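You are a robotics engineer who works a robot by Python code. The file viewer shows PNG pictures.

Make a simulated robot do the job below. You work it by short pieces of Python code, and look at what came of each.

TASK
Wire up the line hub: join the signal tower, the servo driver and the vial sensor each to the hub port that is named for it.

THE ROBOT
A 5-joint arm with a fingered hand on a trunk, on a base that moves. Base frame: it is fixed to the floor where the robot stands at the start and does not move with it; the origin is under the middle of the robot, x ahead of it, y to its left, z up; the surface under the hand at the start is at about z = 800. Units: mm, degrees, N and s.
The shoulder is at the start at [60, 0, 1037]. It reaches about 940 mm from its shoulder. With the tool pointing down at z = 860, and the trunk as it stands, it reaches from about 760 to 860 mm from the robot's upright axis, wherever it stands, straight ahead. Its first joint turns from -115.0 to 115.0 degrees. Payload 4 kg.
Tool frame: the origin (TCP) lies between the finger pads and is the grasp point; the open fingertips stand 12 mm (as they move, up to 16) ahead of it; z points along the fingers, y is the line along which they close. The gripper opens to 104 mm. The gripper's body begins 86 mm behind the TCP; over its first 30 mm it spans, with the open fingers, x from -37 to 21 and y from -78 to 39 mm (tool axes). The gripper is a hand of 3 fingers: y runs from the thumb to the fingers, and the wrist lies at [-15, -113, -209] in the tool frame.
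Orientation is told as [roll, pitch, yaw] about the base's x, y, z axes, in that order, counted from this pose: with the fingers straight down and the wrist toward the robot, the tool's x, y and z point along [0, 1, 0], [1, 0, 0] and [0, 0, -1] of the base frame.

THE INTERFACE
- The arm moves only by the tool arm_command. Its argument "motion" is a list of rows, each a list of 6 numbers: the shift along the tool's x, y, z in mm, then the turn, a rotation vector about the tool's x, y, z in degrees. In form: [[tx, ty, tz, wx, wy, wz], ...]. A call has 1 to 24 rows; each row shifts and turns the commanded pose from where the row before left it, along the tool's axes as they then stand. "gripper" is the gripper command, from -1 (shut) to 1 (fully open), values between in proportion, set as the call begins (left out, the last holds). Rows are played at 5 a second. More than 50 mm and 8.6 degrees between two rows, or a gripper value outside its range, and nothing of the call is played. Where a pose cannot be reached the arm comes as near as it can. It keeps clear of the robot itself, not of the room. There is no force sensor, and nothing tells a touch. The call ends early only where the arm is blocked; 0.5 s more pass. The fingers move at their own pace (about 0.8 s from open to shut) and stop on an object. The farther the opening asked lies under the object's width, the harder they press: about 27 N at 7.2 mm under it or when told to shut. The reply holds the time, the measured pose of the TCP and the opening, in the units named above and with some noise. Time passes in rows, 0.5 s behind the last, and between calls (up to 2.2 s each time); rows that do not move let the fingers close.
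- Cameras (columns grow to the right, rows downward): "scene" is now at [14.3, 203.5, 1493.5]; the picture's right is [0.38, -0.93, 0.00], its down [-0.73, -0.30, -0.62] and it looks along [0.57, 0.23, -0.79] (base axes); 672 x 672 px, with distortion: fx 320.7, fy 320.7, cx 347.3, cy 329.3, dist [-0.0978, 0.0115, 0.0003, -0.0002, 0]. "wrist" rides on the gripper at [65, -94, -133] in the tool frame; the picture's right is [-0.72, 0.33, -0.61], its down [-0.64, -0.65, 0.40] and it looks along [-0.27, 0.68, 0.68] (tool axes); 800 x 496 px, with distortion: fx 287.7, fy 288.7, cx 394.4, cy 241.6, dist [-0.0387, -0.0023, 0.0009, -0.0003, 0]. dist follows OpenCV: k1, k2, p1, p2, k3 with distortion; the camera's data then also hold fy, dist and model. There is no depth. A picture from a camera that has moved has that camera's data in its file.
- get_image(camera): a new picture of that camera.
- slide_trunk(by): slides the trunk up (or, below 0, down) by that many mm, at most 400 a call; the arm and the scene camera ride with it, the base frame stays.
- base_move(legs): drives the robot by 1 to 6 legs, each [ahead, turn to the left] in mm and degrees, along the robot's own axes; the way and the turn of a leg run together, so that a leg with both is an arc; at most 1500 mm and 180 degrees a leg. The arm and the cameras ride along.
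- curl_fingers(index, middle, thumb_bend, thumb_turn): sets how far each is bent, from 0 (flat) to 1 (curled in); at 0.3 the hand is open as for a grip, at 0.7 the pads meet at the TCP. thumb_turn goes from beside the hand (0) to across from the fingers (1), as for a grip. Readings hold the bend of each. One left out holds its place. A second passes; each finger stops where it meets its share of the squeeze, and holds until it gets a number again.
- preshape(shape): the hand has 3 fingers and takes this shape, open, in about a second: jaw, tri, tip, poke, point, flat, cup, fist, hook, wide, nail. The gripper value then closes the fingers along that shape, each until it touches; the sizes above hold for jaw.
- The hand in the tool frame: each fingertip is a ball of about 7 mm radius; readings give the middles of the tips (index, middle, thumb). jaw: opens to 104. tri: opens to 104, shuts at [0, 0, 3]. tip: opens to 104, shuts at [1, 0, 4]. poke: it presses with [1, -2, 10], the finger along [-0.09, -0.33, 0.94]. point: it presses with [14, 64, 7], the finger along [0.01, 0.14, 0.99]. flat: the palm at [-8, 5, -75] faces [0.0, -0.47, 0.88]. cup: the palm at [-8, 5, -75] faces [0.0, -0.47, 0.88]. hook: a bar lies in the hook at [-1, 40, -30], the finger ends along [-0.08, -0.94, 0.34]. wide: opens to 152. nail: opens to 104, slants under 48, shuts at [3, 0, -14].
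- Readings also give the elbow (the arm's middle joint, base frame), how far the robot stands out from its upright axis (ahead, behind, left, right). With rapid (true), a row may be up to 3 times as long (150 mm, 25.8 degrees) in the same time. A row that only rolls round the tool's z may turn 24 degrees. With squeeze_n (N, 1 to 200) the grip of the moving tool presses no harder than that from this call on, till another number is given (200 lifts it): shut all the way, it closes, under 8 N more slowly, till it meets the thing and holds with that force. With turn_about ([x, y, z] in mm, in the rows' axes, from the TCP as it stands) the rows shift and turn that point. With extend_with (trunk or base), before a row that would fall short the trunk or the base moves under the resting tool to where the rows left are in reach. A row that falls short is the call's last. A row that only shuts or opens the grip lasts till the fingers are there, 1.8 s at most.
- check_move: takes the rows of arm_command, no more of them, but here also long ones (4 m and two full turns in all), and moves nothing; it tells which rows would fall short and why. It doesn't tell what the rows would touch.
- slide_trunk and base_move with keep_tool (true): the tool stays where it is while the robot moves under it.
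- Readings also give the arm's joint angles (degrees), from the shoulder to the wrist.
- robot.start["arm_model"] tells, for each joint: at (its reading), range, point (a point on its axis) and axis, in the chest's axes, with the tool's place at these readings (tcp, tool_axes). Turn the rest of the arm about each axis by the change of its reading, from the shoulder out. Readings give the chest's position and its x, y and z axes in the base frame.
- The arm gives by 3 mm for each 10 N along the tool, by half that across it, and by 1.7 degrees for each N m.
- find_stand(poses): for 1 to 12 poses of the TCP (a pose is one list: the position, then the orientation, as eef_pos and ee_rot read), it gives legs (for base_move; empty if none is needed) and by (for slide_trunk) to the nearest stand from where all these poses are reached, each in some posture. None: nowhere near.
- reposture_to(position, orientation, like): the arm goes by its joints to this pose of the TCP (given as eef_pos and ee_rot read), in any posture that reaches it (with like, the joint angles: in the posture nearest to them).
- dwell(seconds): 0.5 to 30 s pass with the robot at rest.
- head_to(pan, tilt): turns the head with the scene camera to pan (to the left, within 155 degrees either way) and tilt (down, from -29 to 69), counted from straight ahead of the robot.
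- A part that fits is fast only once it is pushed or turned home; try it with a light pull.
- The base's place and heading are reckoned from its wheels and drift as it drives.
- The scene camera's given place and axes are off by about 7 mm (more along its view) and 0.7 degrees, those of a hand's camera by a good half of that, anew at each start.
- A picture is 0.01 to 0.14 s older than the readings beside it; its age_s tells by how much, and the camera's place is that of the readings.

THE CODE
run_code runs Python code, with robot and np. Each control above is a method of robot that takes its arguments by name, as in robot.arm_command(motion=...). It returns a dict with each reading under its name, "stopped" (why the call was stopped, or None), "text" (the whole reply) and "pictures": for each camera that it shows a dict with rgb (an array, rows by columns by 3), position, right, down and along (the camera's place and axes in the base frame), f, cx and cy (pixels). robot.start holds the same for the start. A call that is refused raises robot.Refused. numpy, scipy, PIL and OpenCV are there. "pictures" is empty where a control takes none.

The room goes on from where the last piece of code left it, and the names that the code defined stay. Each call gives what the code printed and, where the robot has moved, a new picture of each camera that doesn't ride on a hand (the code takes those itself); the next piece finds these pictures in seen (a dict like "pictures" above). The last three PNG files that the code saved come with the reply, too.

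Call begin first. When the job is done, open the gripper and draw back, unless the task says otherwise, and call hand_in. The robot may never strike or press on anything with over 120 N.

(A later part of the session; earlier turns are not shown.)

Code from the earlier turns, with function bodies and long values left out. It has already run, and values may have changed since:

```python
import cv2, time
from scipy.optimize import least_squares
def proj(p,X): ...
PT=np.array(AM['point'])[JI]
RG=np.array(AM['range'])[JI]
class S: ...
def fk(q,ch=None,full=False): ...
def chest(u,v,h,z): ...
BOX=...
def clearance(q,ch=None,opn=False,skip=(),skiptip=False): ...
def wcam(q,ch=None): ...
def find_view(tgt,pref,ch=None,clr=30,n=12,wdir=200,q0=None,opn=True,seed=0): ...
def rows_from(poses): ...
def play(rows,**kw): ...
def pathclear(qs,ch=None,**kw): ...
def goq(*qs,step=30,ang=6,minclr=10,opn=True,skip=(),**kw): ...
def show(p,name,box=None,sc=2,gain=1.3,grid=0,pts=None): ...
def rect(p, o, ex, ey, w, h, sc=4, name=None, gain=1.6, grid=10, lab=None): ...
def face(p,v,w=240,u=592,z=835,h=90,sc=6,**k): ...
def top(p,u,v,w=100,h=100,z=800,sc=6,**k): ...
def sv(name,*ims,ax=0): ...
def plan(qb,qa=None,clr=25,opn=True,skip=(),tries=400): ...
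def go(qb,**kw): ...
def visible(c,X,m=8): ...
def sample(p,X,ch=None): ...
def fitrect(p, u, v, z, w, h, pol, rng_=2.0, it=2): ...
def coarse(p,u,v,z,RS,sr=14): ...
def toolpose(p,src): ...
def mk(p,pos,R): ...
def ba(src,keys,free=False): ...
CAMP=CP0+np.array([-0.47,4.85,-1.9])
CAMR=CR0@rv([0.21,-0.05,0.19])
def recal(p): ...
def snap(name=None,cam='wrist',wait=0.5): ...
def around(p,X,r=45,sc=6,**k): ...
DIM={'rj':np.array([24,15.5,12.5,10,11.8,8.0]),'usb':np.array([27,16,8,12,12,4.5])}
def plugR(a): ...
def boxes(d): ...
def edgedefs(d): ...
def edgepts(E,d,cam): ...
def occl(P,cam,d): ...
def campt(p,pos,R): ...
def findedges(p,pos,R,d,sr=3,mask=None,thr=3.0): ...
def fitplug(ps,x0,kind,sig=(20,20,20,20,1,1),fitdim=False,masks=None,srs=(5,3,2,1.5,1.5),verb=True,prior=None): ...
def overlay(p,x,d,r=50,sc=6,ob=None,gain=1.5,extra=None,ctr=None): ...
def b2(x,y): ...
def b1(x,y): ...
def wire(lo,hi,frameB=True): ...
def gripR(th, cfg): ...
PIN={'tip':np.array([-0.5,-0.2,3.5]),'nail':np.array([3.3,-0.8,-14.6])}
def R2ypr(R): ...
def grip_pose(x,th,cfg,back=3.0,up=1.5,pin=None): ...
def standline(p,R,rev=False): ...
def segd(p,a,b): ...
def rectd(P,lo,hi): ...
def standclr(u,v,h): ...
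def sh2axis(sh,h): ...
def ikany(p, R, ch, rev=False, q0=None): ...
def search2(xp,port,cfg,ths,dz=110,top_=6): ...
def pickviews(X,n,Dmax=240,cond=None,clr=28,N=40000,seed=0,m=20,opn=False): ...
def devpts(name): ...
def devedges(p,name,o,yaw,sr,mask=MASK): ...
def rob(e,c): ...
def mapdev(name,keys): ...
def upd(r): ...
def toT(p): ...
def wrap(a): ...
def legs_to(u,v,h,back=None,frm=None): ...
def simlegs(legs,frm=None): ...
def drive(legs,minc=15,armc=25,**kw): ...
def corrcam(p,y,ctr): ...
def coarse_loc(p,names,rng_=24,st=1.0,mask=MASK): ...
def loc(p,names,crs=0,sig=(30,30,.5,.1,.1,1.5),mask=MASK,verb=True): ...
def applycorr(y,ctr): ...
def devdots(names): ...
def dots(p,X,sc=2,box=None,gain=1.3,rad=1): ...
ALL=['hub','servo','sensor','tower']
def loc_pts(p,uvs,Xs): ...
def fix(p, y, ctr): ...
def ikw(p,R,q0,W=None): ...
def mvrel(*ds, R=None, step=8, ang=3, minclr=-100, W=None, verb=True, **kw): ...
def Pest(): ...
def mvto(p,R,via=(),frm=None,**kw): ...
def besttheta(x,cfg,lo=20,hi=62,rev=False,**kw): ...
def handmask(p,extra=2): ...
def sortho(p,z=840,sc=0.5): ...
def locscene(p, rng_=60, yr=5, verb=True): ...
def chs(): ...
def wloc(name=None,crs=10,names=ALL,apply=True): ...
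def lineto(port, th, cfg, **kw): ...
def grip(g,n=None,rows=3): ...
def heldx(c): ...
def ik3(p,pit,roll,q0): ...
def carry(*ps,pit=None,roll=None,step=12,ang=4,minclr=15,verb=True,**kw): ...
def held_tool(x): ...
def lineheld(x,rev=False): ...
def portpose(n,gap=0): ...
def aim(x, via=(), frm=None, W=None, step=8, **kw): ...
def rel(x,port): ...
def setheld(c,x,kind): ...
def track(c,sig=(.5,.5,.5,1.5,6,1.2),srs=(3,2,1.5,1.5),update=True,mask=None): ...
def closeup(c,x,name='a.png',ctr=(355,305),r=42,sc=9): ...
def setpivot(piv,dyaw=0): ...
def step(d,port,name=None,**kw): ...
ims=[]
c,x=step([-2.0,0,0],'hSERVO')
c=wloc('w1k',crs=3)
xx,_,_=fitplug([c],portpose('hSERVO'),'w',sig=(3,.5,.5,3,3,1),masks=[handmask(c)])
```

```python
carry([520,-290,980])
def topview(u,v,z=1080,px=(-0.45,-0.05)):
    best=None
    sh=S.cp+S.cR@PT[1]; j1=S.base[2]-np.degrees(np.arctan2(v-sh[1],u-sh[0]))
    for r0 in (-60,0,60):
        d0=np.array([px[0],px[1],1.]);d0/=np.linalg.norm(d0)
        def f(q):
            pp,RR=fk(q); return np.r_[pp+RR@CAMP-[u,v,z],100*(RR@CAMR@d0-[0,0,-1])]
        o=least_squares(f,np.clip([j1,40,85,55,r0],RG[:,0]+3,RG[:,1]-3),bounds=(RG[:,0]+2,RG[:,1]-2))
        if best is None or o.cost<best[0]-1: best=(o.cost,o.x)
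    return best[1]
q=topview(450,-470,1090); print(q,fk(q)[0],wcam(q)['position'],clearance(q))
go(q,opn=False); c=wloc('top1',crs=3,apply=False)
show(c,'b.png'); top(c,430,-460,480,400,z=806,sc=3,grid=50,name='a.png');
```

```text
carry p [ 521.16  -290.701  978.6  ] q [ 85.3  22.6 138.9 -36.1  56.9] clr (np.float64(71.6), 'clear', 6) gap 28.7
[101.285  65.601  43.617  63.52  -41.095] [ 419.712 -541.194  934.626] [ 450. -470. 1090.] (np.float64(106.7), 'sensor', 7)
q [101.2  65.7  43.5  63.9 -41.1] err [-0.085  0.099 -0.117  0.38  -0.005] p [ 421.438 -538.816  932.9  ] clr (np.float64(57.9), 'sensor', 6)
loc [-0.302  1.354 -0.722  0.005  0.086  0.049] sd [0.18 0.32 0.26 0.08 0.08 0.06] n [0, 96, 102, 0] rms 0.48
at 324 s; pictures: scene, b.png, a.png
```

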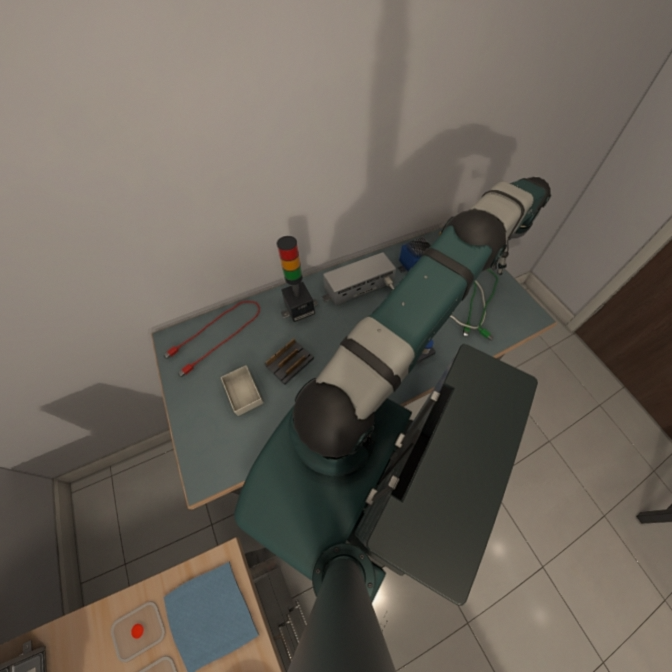

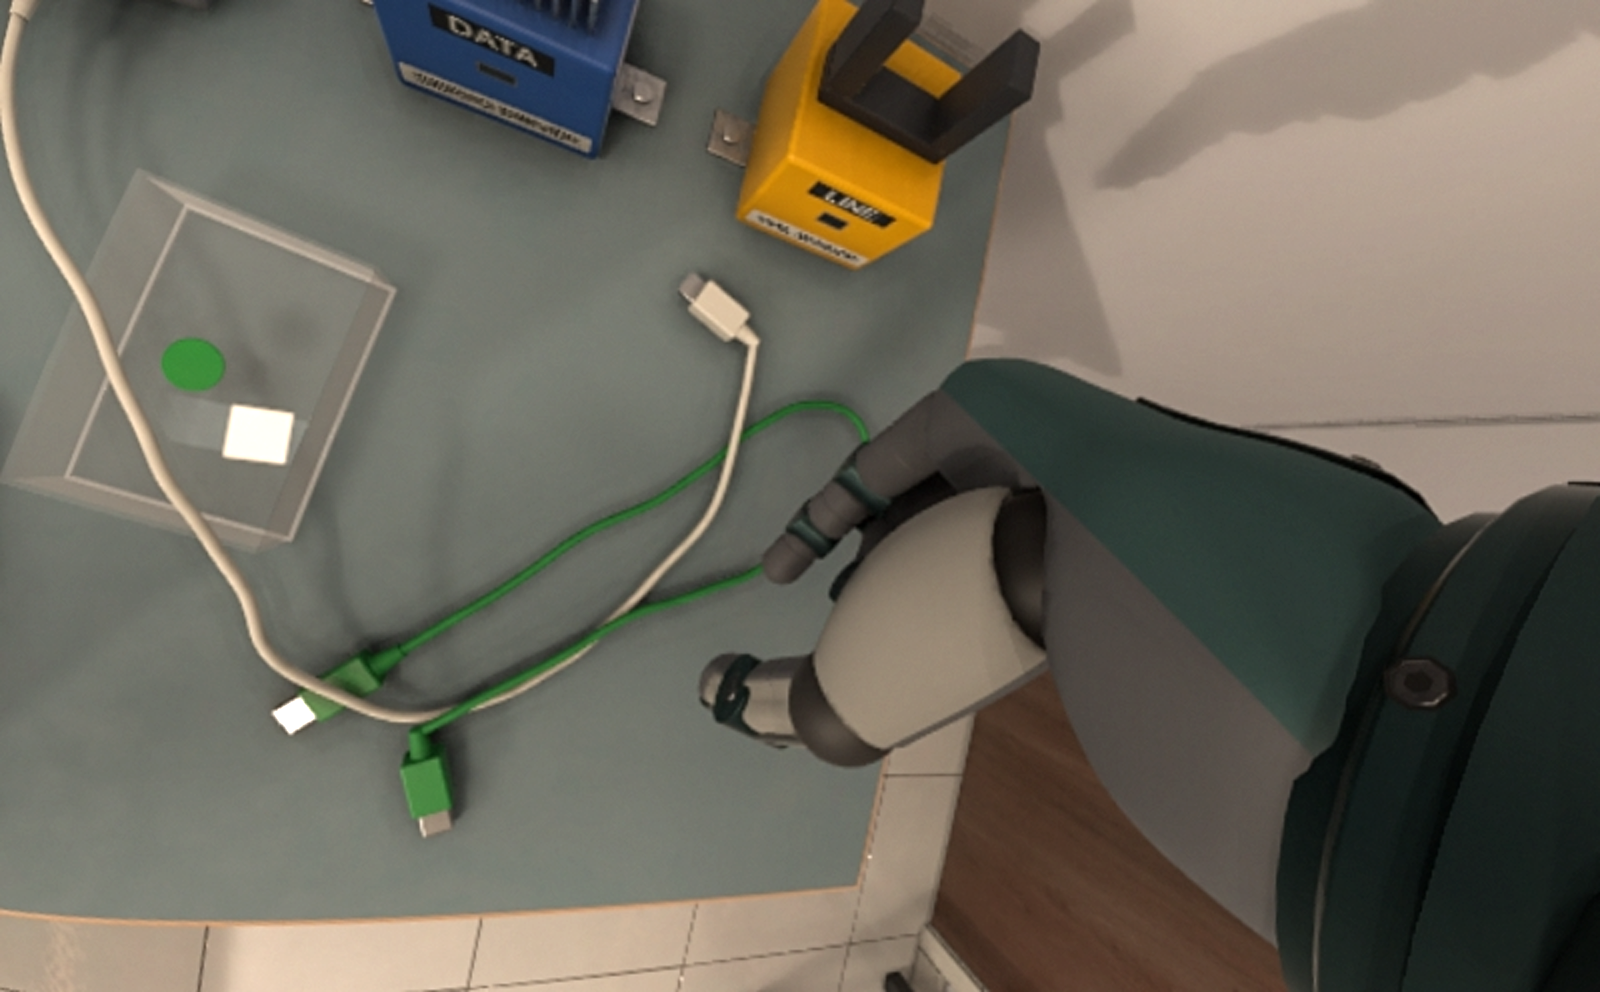

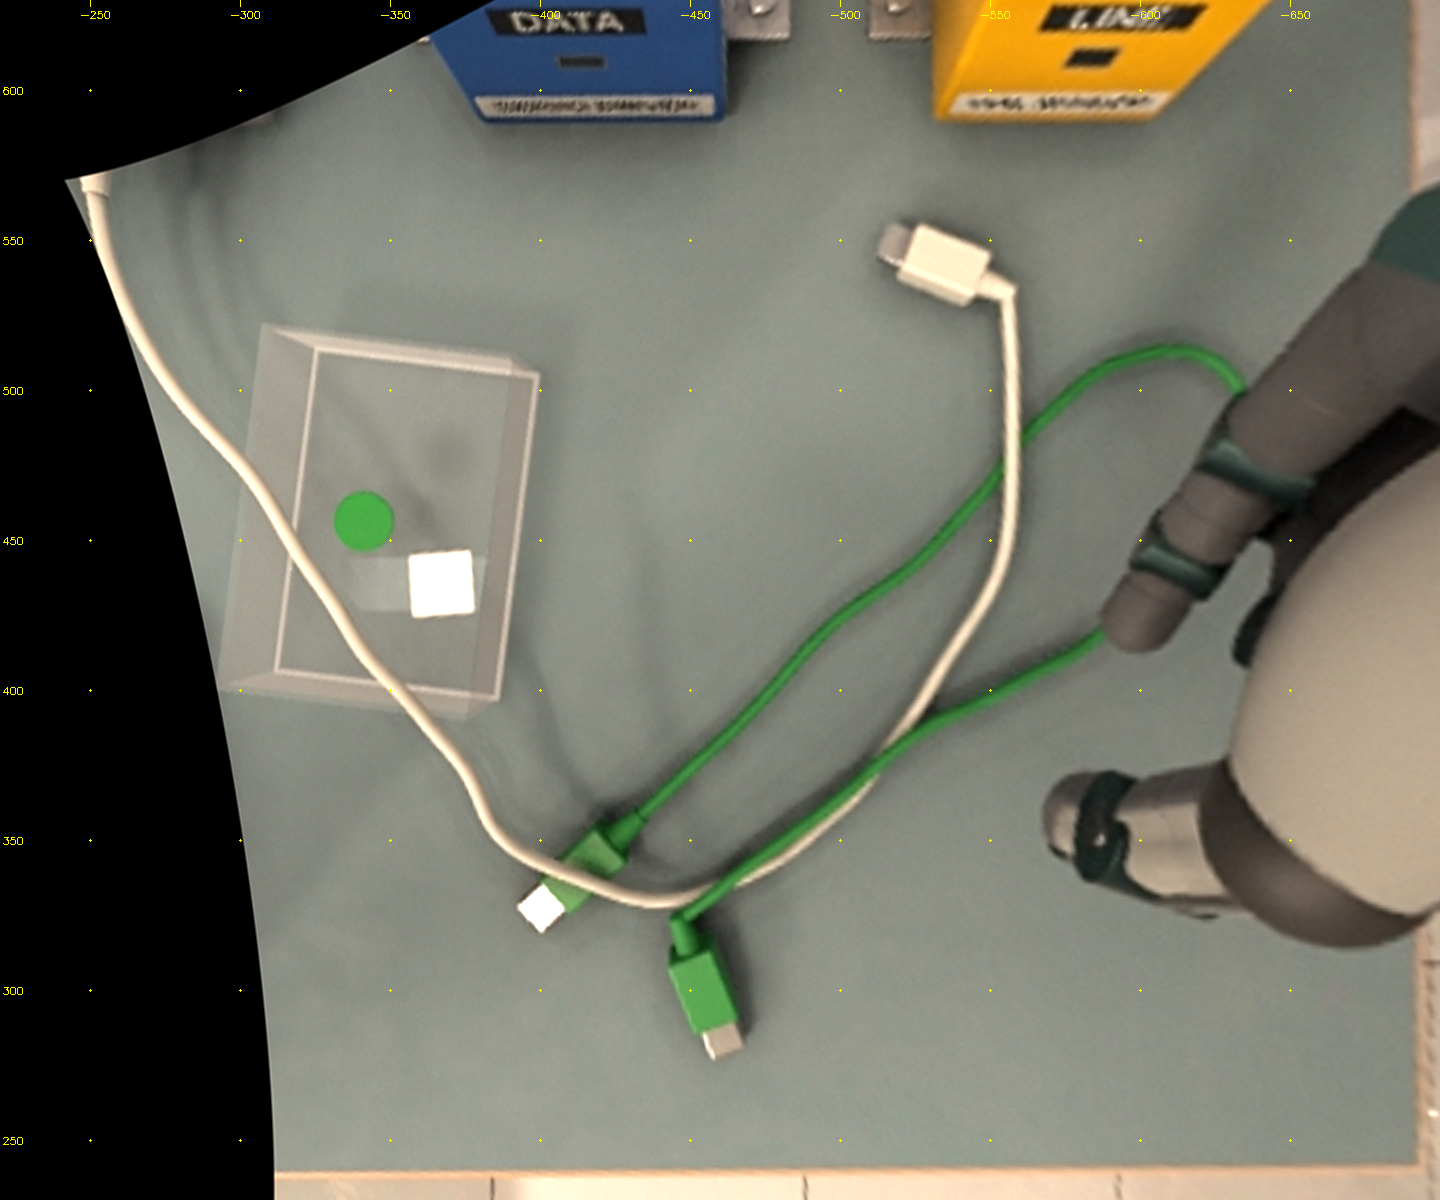

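```python
xw2,_,_=fitplug([c],[542,-534,807.4,71,0,0],'w',sig=(5,5,.2,8,.3,.3))
go([95,30,110,-10,20],opn=False)
w,a=standline(*grip_pose(portpose('servo'),46,'A')); print(lineto('servo',46,'A'),lineto('sensor',46,'A'))
drive([[lineto('servo',46,'A')[0],0]],armc=40)
def flat_q(cpt,th,q0=None,rev=False,ch=None):
    # pinch point at cpt, closing line level, tool x rising by th (th>0: the +x side leads)
    sh=(S.cp+S.cR@PT[1]) if ch is None else ch[0]+ch[1]@PT[1]; d=np.array(cpt[:2])-sh[:2]; az=np.degrees(np.arctan2(d[1],d[0])); al=np.degrees(np.arctan2(.602,.799*np.sin(np.radians(th))))
    x=np.r_[cpt,az+al+(180 if rev else 0),0,0]; q=ikany(*grip_pose(x,th,'A',0,0),chs() if ch is None else ch,rev)[0] if q0 is None else q0
    def f(q):
        p,R=fk(q,ch); return np.r_[p+R@PIN['tip']-cpt,100*R[2,1],100*(R[2,0]-np.sin(np.radians(th)))]
    o=least_squares(f,np.clip(q,RG[:,0]+.1,RG[:,1]-.1),bounds=(RG[:,0],RG[:,1])); R=fk(o.x,ch)[1]
    if np.abs(o.fun).max()>.3: raise Exception('flat_q %s %s'%(o.x,o.fun))
    return o.x,wrap(np.degrees(np.arctan2(R[1,1],R[0,1]))+90)
for th in (-15,-10,-5,0,5,46):
    q,ps_=flat_q(np.array([542,-534,810.2]),th); print(th,q,ps_,clearance(q,skiptip=True,skip=('table',)))
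q,_=flat_q(np.array([505,-520,880]),0); go(q,opn=False); c=wloc('w2c',crs=8)
xw2,_,_=fitplug([c],xw2,'w',sig=(3,3,.2,5,.3,.3),masks=[handmask(c)])
sv('a.png',dots(c,devdots(ALL)))
```

```text
plug [ 541.059 -533.623  807.489   67.041   -0.044   -0.02 ] sd [0.092 0.095 0.197 0.408 0.294 0.293]  n [130] rms 0.6
q [ 94.9  29.9 110.4 -10.6  20. ] err [-0.1 -0.1  0.4 -0.6  0. ] p [ 499.624 -451.693 1001.7  ] clr (np.float64(93.4), 'sensor', 6)
(np.float64(-108.59886967931118), np.float64(458.065308576716), array([ 42.18 , -11.466]), np.float64(96.46602405912677)) (np.float64(-213.64994654621293), np.float64(586.1415780392523), array([-45.814, -68.849]), np.float64(153.84929712249266))
legs [[-108.6, 0.0]] base clr 47 arm clr (np.float64(133.1), 'sensor', 0)
stopped None base [ 45.464 -10.156  33.075] want [ 42.18  -11.466  33.11 ]
-15 [ 84.212  65.29   71.761   3.422 -24.072] 57.8762116888401 (np.float64(-6.7), 'sensor', 7)
-10 [ 84.645  65.68   70.314   5.855 -16.404] 51.46691677795931 (np.float64(-2.5), 'sensor', 7)
-5 [85.095 65.903 69.583  7.215 -8.346] 44.63981745949141 (np.float64(3.4), 'sensor', 7)
0 [85.542 65.904 69.676  7.409 -0.076] 37.59595557206353 (np.float64(10.8), 'sensor', 7)
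5 [85.965 65.686 70.587  6.426  8.196] 30.574857589948465 (np.float64(19.2), 'sensor', 6)
46 [ 87.58   66.262  87.182 -29.765  59.783] -8.142519580459293 (np.float64(38.5), 'clear', 'fore')
q [87.3 52.8 83.1  7.3 -0.3] err [ 0.009  0.092 -0.113  0.234 -0.225] p [ 505.281 -519.119  882.9  ] clr (np.float64(50.4), 'sensor', 6)
loc [-2.981  0.567  0.034  0.005  0.036  0.099] sd [0.1  0.11 0.18 0.06 0.07 0.04] n [0, 100, 82, 0] rms 0.44
base now [ 42.264 -10.288  33.175]
plug [ 541.09  -533.84   807.417   67.418   -0.147   -0.058] sd [0.066 0.146 0.194 0.337 0.288 0.286]  n [148] rms 0.63
at 330 s; pictures: scene, a.png
```

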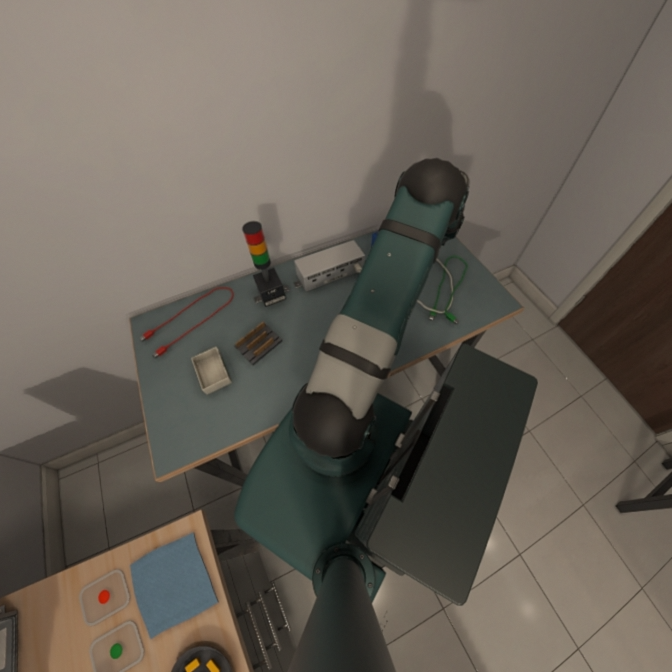

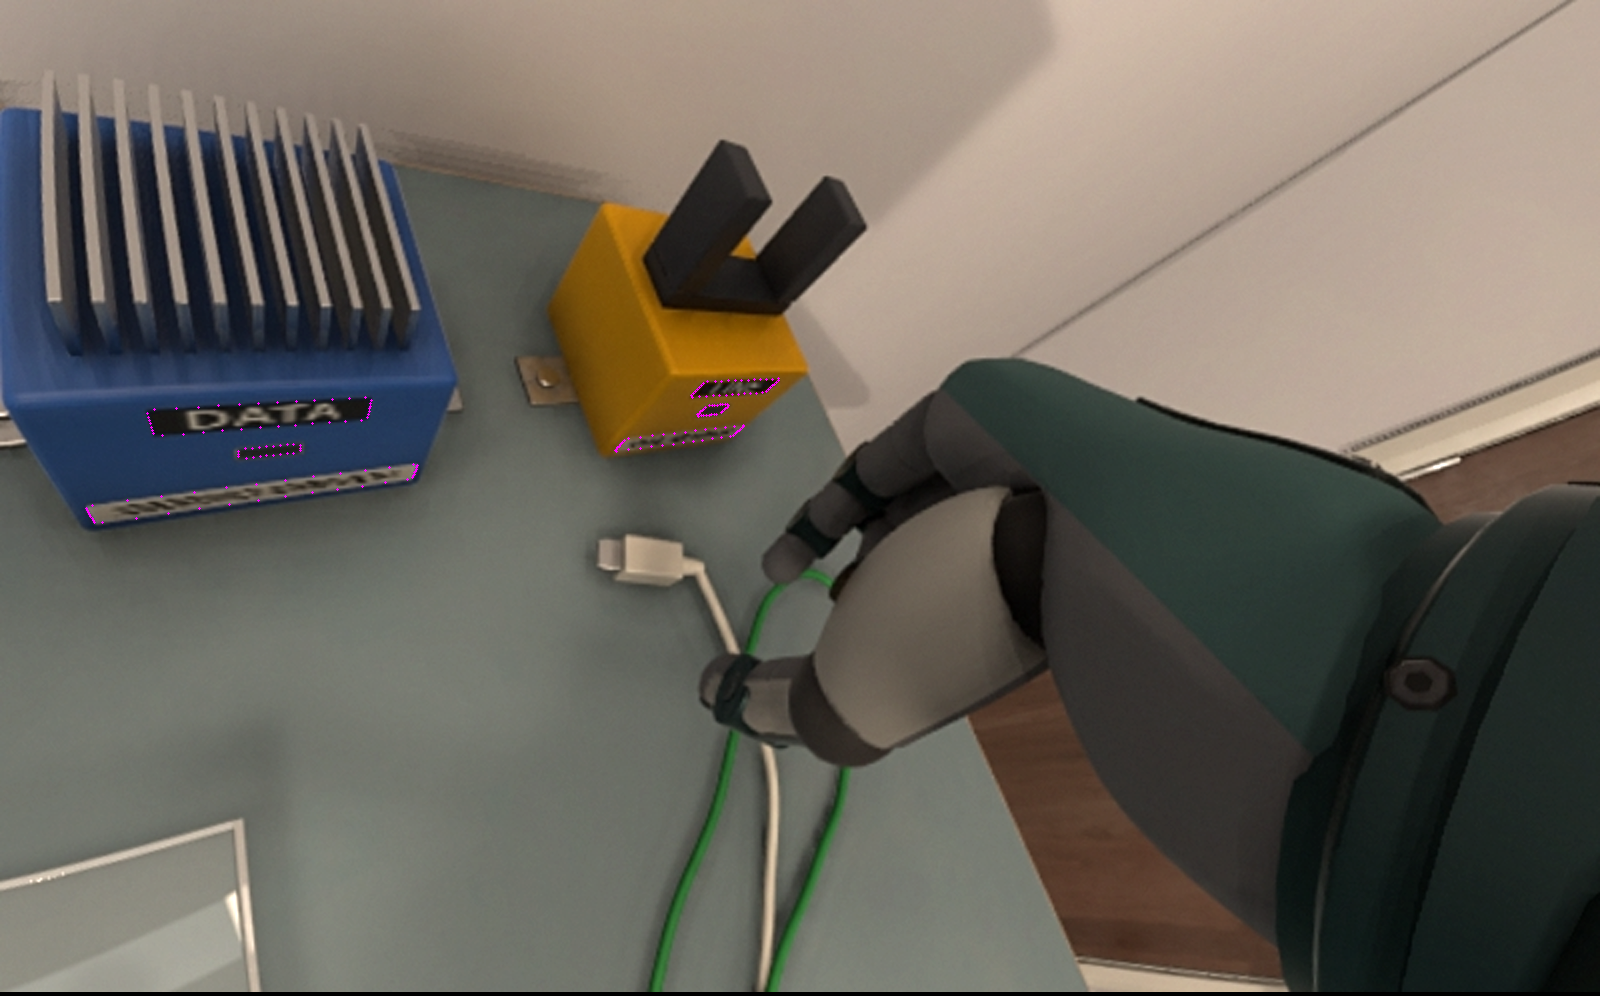

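```python
BOX['sensor']=([591,-607,800],[665,-532,873]); BOX['prongs']=([612,-600,800],[645,-540,925])
BOX['servo']=([590,-461,800],[668,-380,873]); BOX['fins']=([600,-455,800],[660,-386,897])
def flat_path(keys,rev=False,step=6,ang=3,minclr=5,**kw):
    # keys: list of (pinch point, tilt); starts from the present pose
    P,Rr=Pest(); p0,Rm=fk(S.q); off=p0-P; cur=(P+Rr@PIN['tip'],np.degrees(np.arcsin(Rm[2,0]))); q=S.q.astype(float).copy(); poses=[fk(q)]; cmin=(1e9,)
    for cpt,th in keys:
        cpt=np.array(cpt,float); n=int(max(np.ceil(np.linalg.norm(cpt-cur[0])/step),np.ceil(abs(th-cur[1])*1.7/ang),1))
        for k in range(1,n+1):
            t=k/n; q,yw=flat_q(cur[0]+(cpt-cur[0])*t+off,cur[1]+(th-cur[1])*t,q,rev); poses.append(fk(q)); c=clearance(q,skiptip=True)
            if c[0]<cmin[0]: cmin=c
        cur=(cpt,th)
    if cmin[0]<minclr: raise Exception('clearance %s'%(cmin,))
    r=play(rows_from(poses),**kw); P,Rr=Pest(); print('flat: pinch',P+Rr@PIN['tip'],'yaw',round(yw,1),'clr',cmin,'gap',r['finger_gap']); return r
flat_path([([535,-530,850],-5),([541,-533.7,826],-5)],step=10)
c=wloc('w2d',crs=3); print(c['P']+c['Rt']@PIN['tip'])
im1=overlay(c,xw2,DIM['w'],r=70,sc=5)
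flat_path([([541,-533.7,811],-5)],step=3)
c=wloc('w2e',crs=2); print(c['P']+c['Rt']@PIN['tip'])
sv('a.png',im1,overlay(c,xw2,DIM['w'],r=70,sc=5),ax=1)
```

```text
flat: pinch [ 541.324 -534.792  827.388] yaw 44.7 clr (np.float64(10.4), 'sensor', 6) gap 28.7
loc [-0.564 -0.712 -0.28  -0.013  0.057 -0.052] sd [0.07 0.05 0.15 0.07 0.06 0.05] n [0, 90, 53, 0] rms 0.39
base now [ 42.179 -10.543  33.122]
[ 540.763 -535.059  827.383]
flat: pinch [ 539.527 -531.237  809.265] yaw 44.7 clr (np.float64(9.8), 'sensor', 7) gap 28.7
loc [ 0.257 -0.407 -0.244 -0.057  0.054 -0.051] sd [0.09 0.07 0.14 0.07 0.06 0.06] n [0, 90, 28, 0] rms 0.37
base now [ 42.899 -10.507  33.071]
[ 540.235 -531.764  809.179]
at 335 s; pictures: scene, a.png
```

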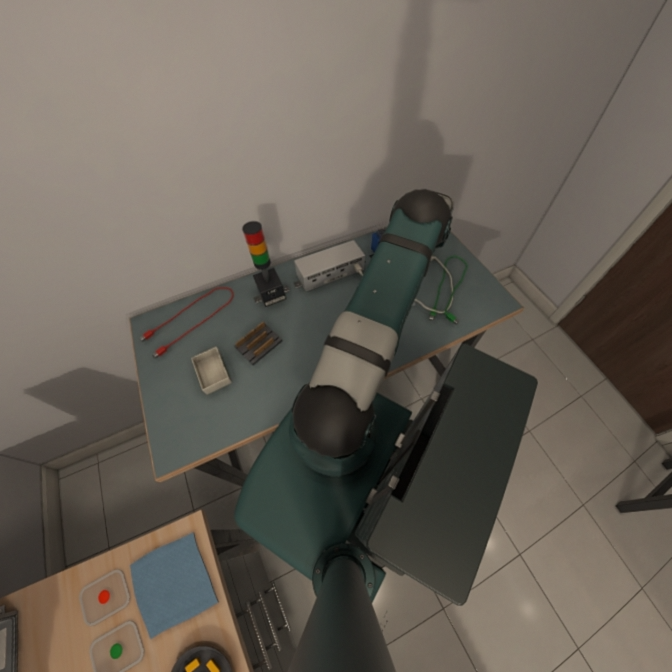

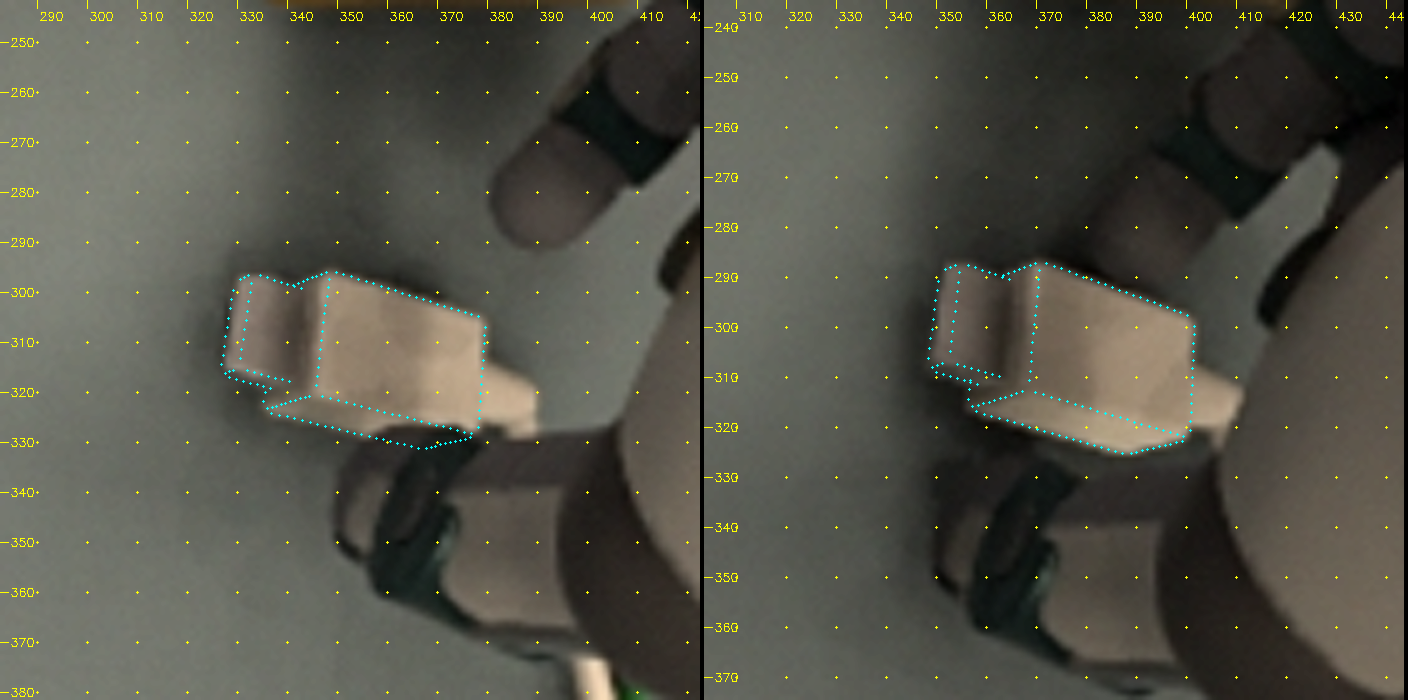

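```python
mvrel([0.7,-1.7,1.2])
grip(-1,5,rows=8); c=wloc('w2f',crs=2); print(c['P']+c['Rt']@PIN['tip'])
x,_,_=fitplug([c],xw2-[0,0,0,8,0,0],'w',sig=(5,5,.5,15,2,2),masks=[handmask(c)],srs=(6,4,3,2,1.5,1.5))
sv('a.png',overlay(c,x,DIM['w'],r=60,sc=6))
```

```text
mv [ 0.7 -1.7  1.2] rot err [-0.  0. -0.] clr (np.float64(9.2), 'sensor', 7) p [ 541.765 -534.395  814.5  ] gap 28.7
grip -1 5 gap 12.9 [[1.7, 11.9, 4.3], [-9.2, -1.9, -57.2], [0.4, -15.1, 2.0]] None
loc [-0.112  0.483 -0.281 -0.03   0.039  0.081] sd [0.08 0.06 0.14 0.07 0.06 0.05] n [0, 89, 31, 0] rms 0.39
base now [ 42.047 -10.73   33.152]
[ 541.076 -534.122  810.653]
plug [ 540.981 -532.428  807.682   55.627   -1.402    0.253] sd [0.111 0.397 0.445 0.517 0.733 1.321]  n [90] rms 0.57
at 338 s; pictures: scene, a.png
```

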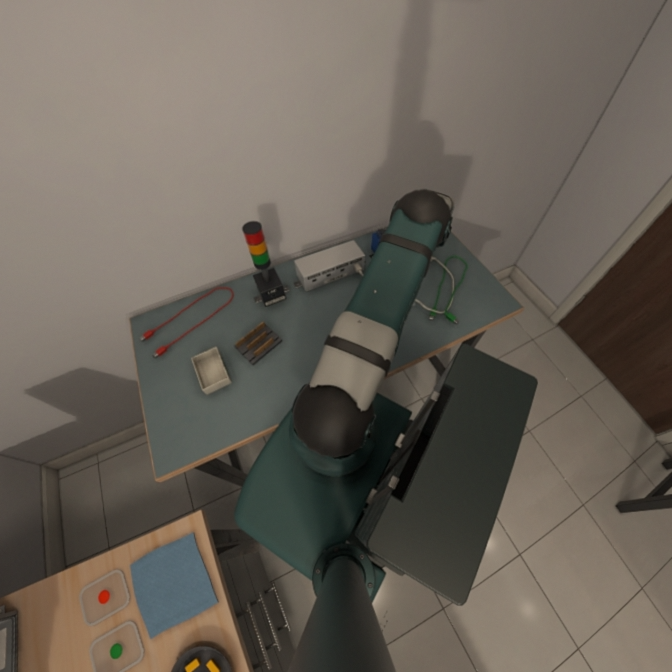

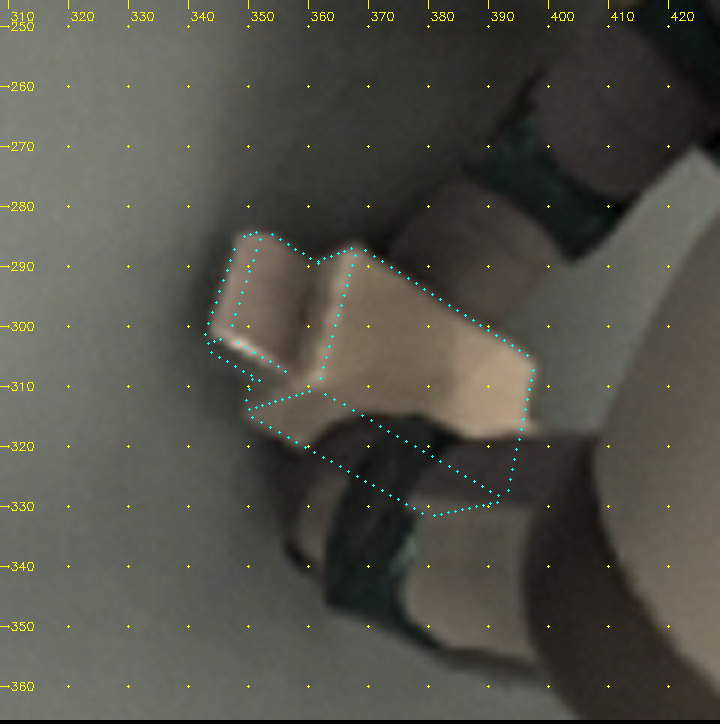

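```python
flat_path([([532,-520,811.3],0),([526,-495,811.0],22)],step=4,ang=2.5)
c=wloc('w2g',crs=3); P=c['P']+c['Rt']@PIN['tip']; print(P)
x,_,_=fitplug([c],[P[0]+1,P[1]+1,807.6,20,0,0],'w',sig=(5,5,1,15,5,3),masks=[handmask(c)],srs=(6,4,3,2,1.5,1.5))
sv('a.png',overlay(c,x,DIM['w'],r=60,sc=6))
```

```text
flat: pinch [ 526.152 -495.036  811.384] yaw 10.7 clr (np.float64(12.5), 'sensor', 7) gap 11.1
loc [ 0.36  -0.469 -0.085  0.001  0.047  0.017] sd [0.06 0.04 0.11 0.05 0.06 0.03] n [0, 100, 98, 0] rms 0.39
base now [ 42.265 -11.341  33.169]
[ 526.852 -495.467  811.198]
plug [ 528.314 -493.112  809.93    18.21    -4.606   -1.153] sd [0.11  0.365 0.587 1.687 2.704 1.507]  n [67] rms 0.77
at 343 s; pictures: scene, a.png
```

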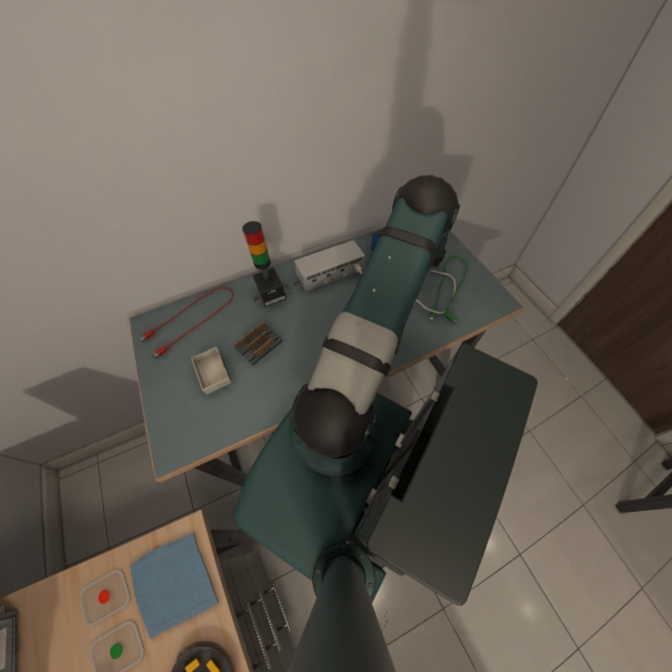

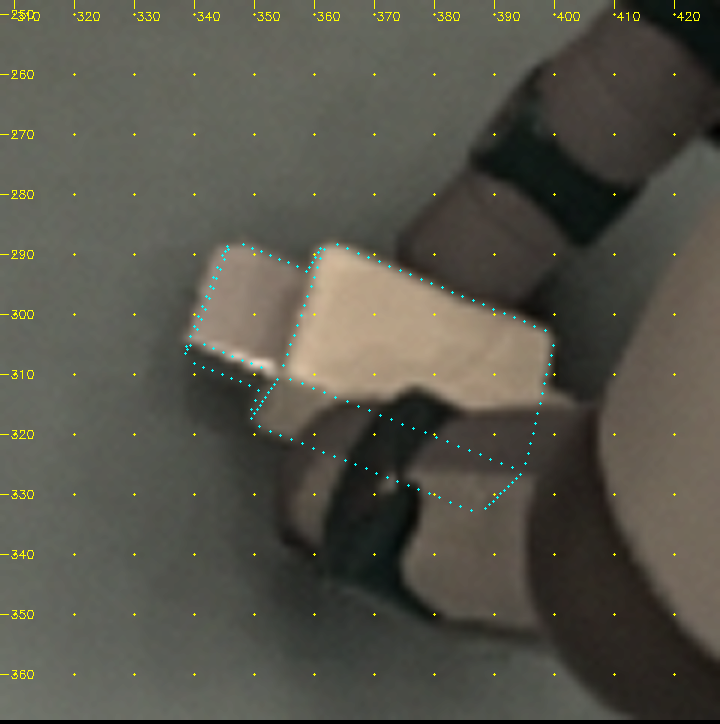

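```python
flat_path([([524,-472,810.6],50)],step=3,ang=2.5)
grip(-0.42,rows=5)
c=wloc('w2h',crs=3); P=c['P']+c['Rt']@PIN['tip']; print(P)
x,_,_=fitplug([c],[P[0]+2,P[1]+1,807.4,0,0,0],'w',sig=(5,5,.2,15,.3,.3),masks=[handmask(c)],srs=(6,4,3,2,1.5,1.5))
print(besttheta(x,'A'))
sv('a.png',overlay(c,x,DIM['w'],r=60,sc=6)); show(c,'b.png');
```

```text
flat: pinch [ 525.163 -472.146  809.351] yaw -7.9 clr (np.float64(16.5), 'clear', 9) gap 11.0
grip -0.42 None gap 30.5 [[0.1, 22.1, 3.7], [-8.2, -4.1, -46.9], [-0.4, -23.0, 3.6]] None
loc [ 0.003 -0.124 -0.042  0.048  0.095 -0.002] sd [0.1  0.05 0.11 0.04 0.07 0.05] n [0, 100, 105, 0] rms 0.32
base now [ 42.285 -11.447  33.167]
[ 525.161 -472.143  809.564]
plug [ 526.623 -472.94   807.406   16.241   -0.019   -0.016] sd [0.167 0.192 0.199 0.647 0.296 0.297]  n [56] rms 0.77
(np.float64(20.0), np.float64(3.049232995181569))
at 350 s; pictures: scene, a.png, b.png
```

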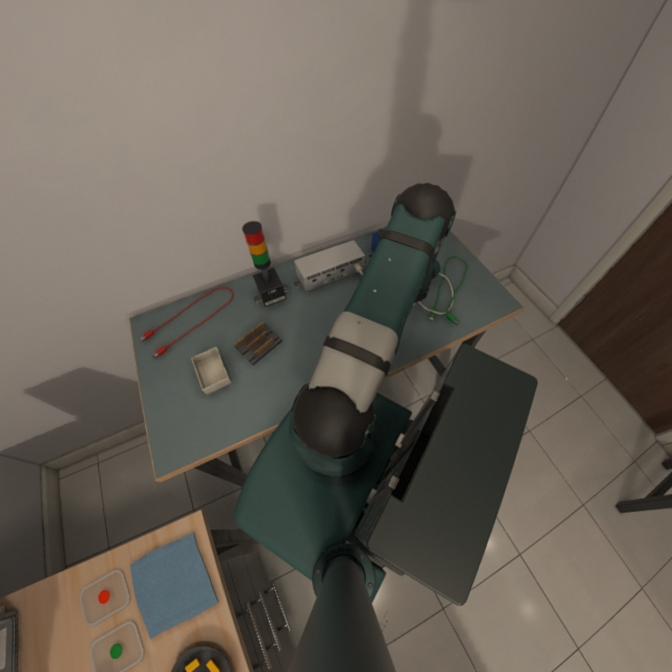

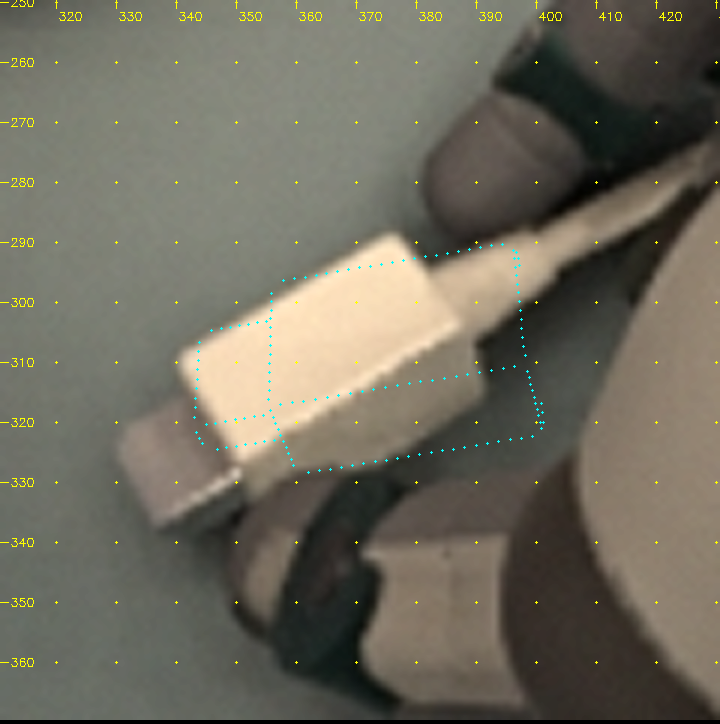

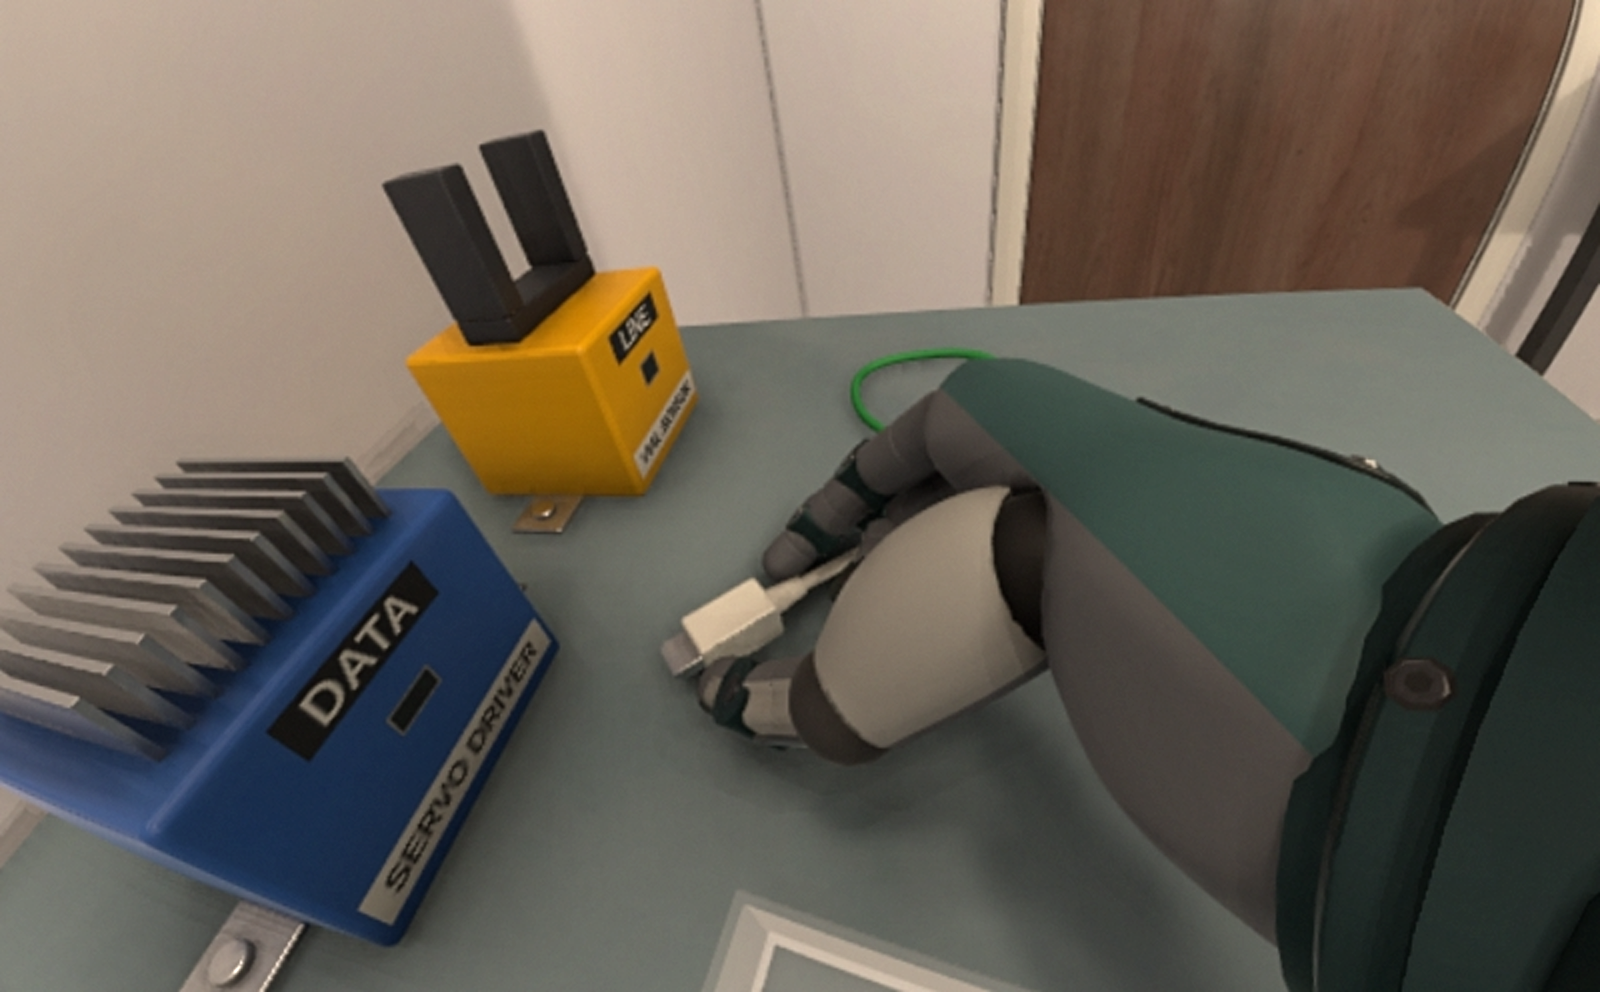

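```python
def plugscore(p,x,kind,mask):
    d=DIM[kind]; E=edgedefs(d); R=plugR(x[3:6]); cam=campt(p,x[:3],R); P,T,vis,sil,gl=edgepts(E,d,cam); vis&=~occl(P,cam,d)&(E[:,0]==0)&sil
    uv=proj(p,x[:3]+P[vis]@R.T); t=proj(p,x[:3]+(P[vis]+T[vis]*.5)@R.T)-uv; t/=np.linalg.norm(t,axis=1)[:,None]+1e-9; nn=np.c_[-t[:,1],t[:,0]]; nn*=np.sign(((uv-proj(p,x[:3]))*nn).sum(1))[:,None]
    return uv,nn
COLW={'w':np.array([.5,.3,.2]),'g':np.array([-.9,1.3,-.6]),'r':np.array([1.2,-.8,-.4])}
def findplug(p,kind,uv0,yaws=range(0,360,6),rad=14,mask=None,z=807.4):
    m=handmask(p) if mask is None else mask; g=cv2.GaussianBlur((p['rgb'].astype(np.float32)@COLW[kind].astype(np.float32)),(0,0),1.0); best=[]
    D=np.array([(a,b) for a in np.arange(-rad,rad+.1,1.) for b in np.arange(-rad,rad+.1,1.)]); c0=np.array([uv0[0],uv0[1],z]); sh=proj(p,c0+np.c_[D,np.zeros(len(D))])-proj(p,c0); H,W=g.shape
    for yw in yaws:
        uv,nn=plugscore(p,np.r_[c0,yw,0,0],kind,m); A=(uv-1.5*nn)[None]+sh[:,None]; B=(uv+1.5*nn)[None]+sh[:,None]
        A=np.clip(A.round().astype(int),0,[W-1,H-1]);B=np.clip(B.round().astype(int),0,[W-1,H-1])
        sc=(np.clip(g[A[...,1],A[...,0]]-g[B[...,1],B[...,0]],-30,30)*(m[A[...,1],A[...,0]]==0)*(m[B[...,1],B[...,0]]==0)).sum(1); i=sc.argmax(); best.append((sc[i],yw,D[i]))
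    best.sort(key=lambda t:-t[0]); s_,yw,d=best[0]
    return fitplug([p],[c0[0]+d[0],c0[1]+d[1],z,yw,0,0],kind,sig=(5,5,.2,10,.3,.3),masks=[m],srs=(3,2,1.5,1.5))[0]
xw2=findplug(c,'w',[528,-472],range(0,90,4))
sv('a.png',overlay(c,xw2,DIM['w'],r=60,sc=6))
for th in(-5,0,5,10): print(th,flat_q(np.r_[xw2[:2],810.6],th)[1])
```

```text
plug [ 533.331 -470.025  807.495   43.268    0.069    0.002] sd [0.092 0.149 0.185 0.386 0.288 0.276]  n [102] rms 0.56
-5 47.70686804711153
0 40.62636603358976
5 33.57212763674838
10 26.782280659580692
at 350 s; pictures: a.png
```

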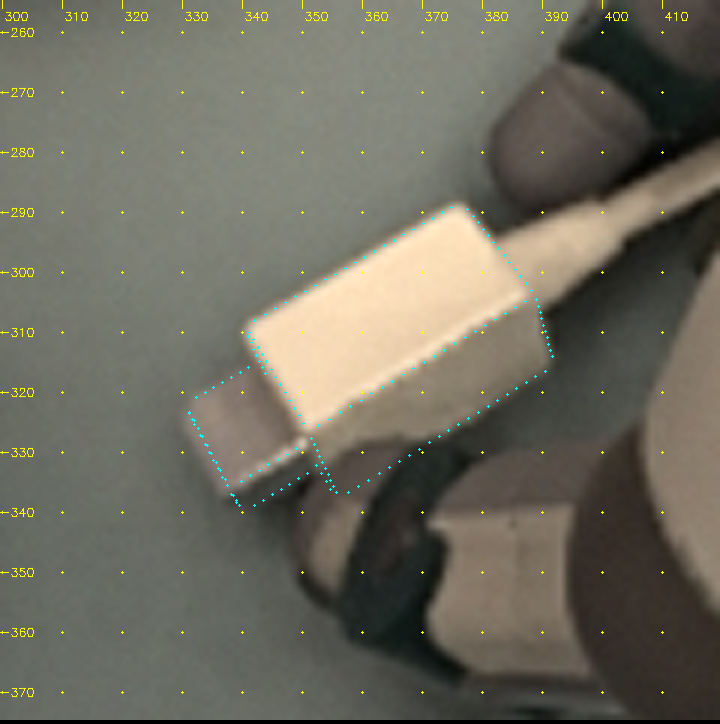

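```python
def theta_for(cpt,yaw,rev=False,lo=-55,hi=58):
    sh=(S.cp+S.cR@PT[1])[:2]; best=(1e9,0)
    for th in np.arange(lo,hi+.01,.25):
        w,a=standline(*grip_pose(np.r_[cpt,yaw,0,0],th,'A',0,0),rev); d=w-sh; e=abs(wrap(np.degrees(np.arctan2(a[1],a[0])-np.arctan2(d[1],d[0]))))
        if e<best[0]: best=(e,th)
    return best[1],best[0]
def pinchpt(x,back=3,z=810.4): return np.r_[(np.array(x[:3])-plugR(x[3:6])@[back,0,0])[:2],z]
def PP(c): return c['P']+c['Rt']@PIN['tip']
mvrel([-4,0,20],[-10,0,45],step=6)
flat_path([([500,-490,865],0)],step=10,ang=5)
c=wloc('w2i',crs=3); xw2=findplug(c,'w',xw2[:2],range(10,100,4))
cpt=pinchpt(xw2); th,e=theta_for(cpt,xw2[3]); print(th,e,clearance(flat_q(cpt,th)[0],skiptip=True))
sv('a.png',overlay(c,xw2,DIM['w'],r=70,sc=6))
```

```text
mv [-10.   0.  45.] rot err [-0.2  0.2 -0.5] clr (np.float64(19.9), 'clear', 9) p [ 511.983 -470.436  857.5  ] gap 30.5
flat: pinch [ 499.714 -491.282  863.764] yaw 37.2 clr (np.float64(57.2), 'clear', 2) gap 30.5
loc [-0.822  0.265 -0.396  0.037  0.057 -0.068] sd [0.11 0.1  0.19 0.07 0.07 0.04] n [0, 100, 89, 0] rms 0.47
base now [ 42.034 -10.637  33.099]
plug [ 533.357 -470.028  807.467   43.174    0.028   -0.073] sd [0.06  0.109 0.191 0.322 0.293 0.281]  n [122] rms 0.55
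-2.0 0.0060702513779915535 (np.float64(31.7), 'servo', 7)
at 356 s; pictures: scene, a.png
```

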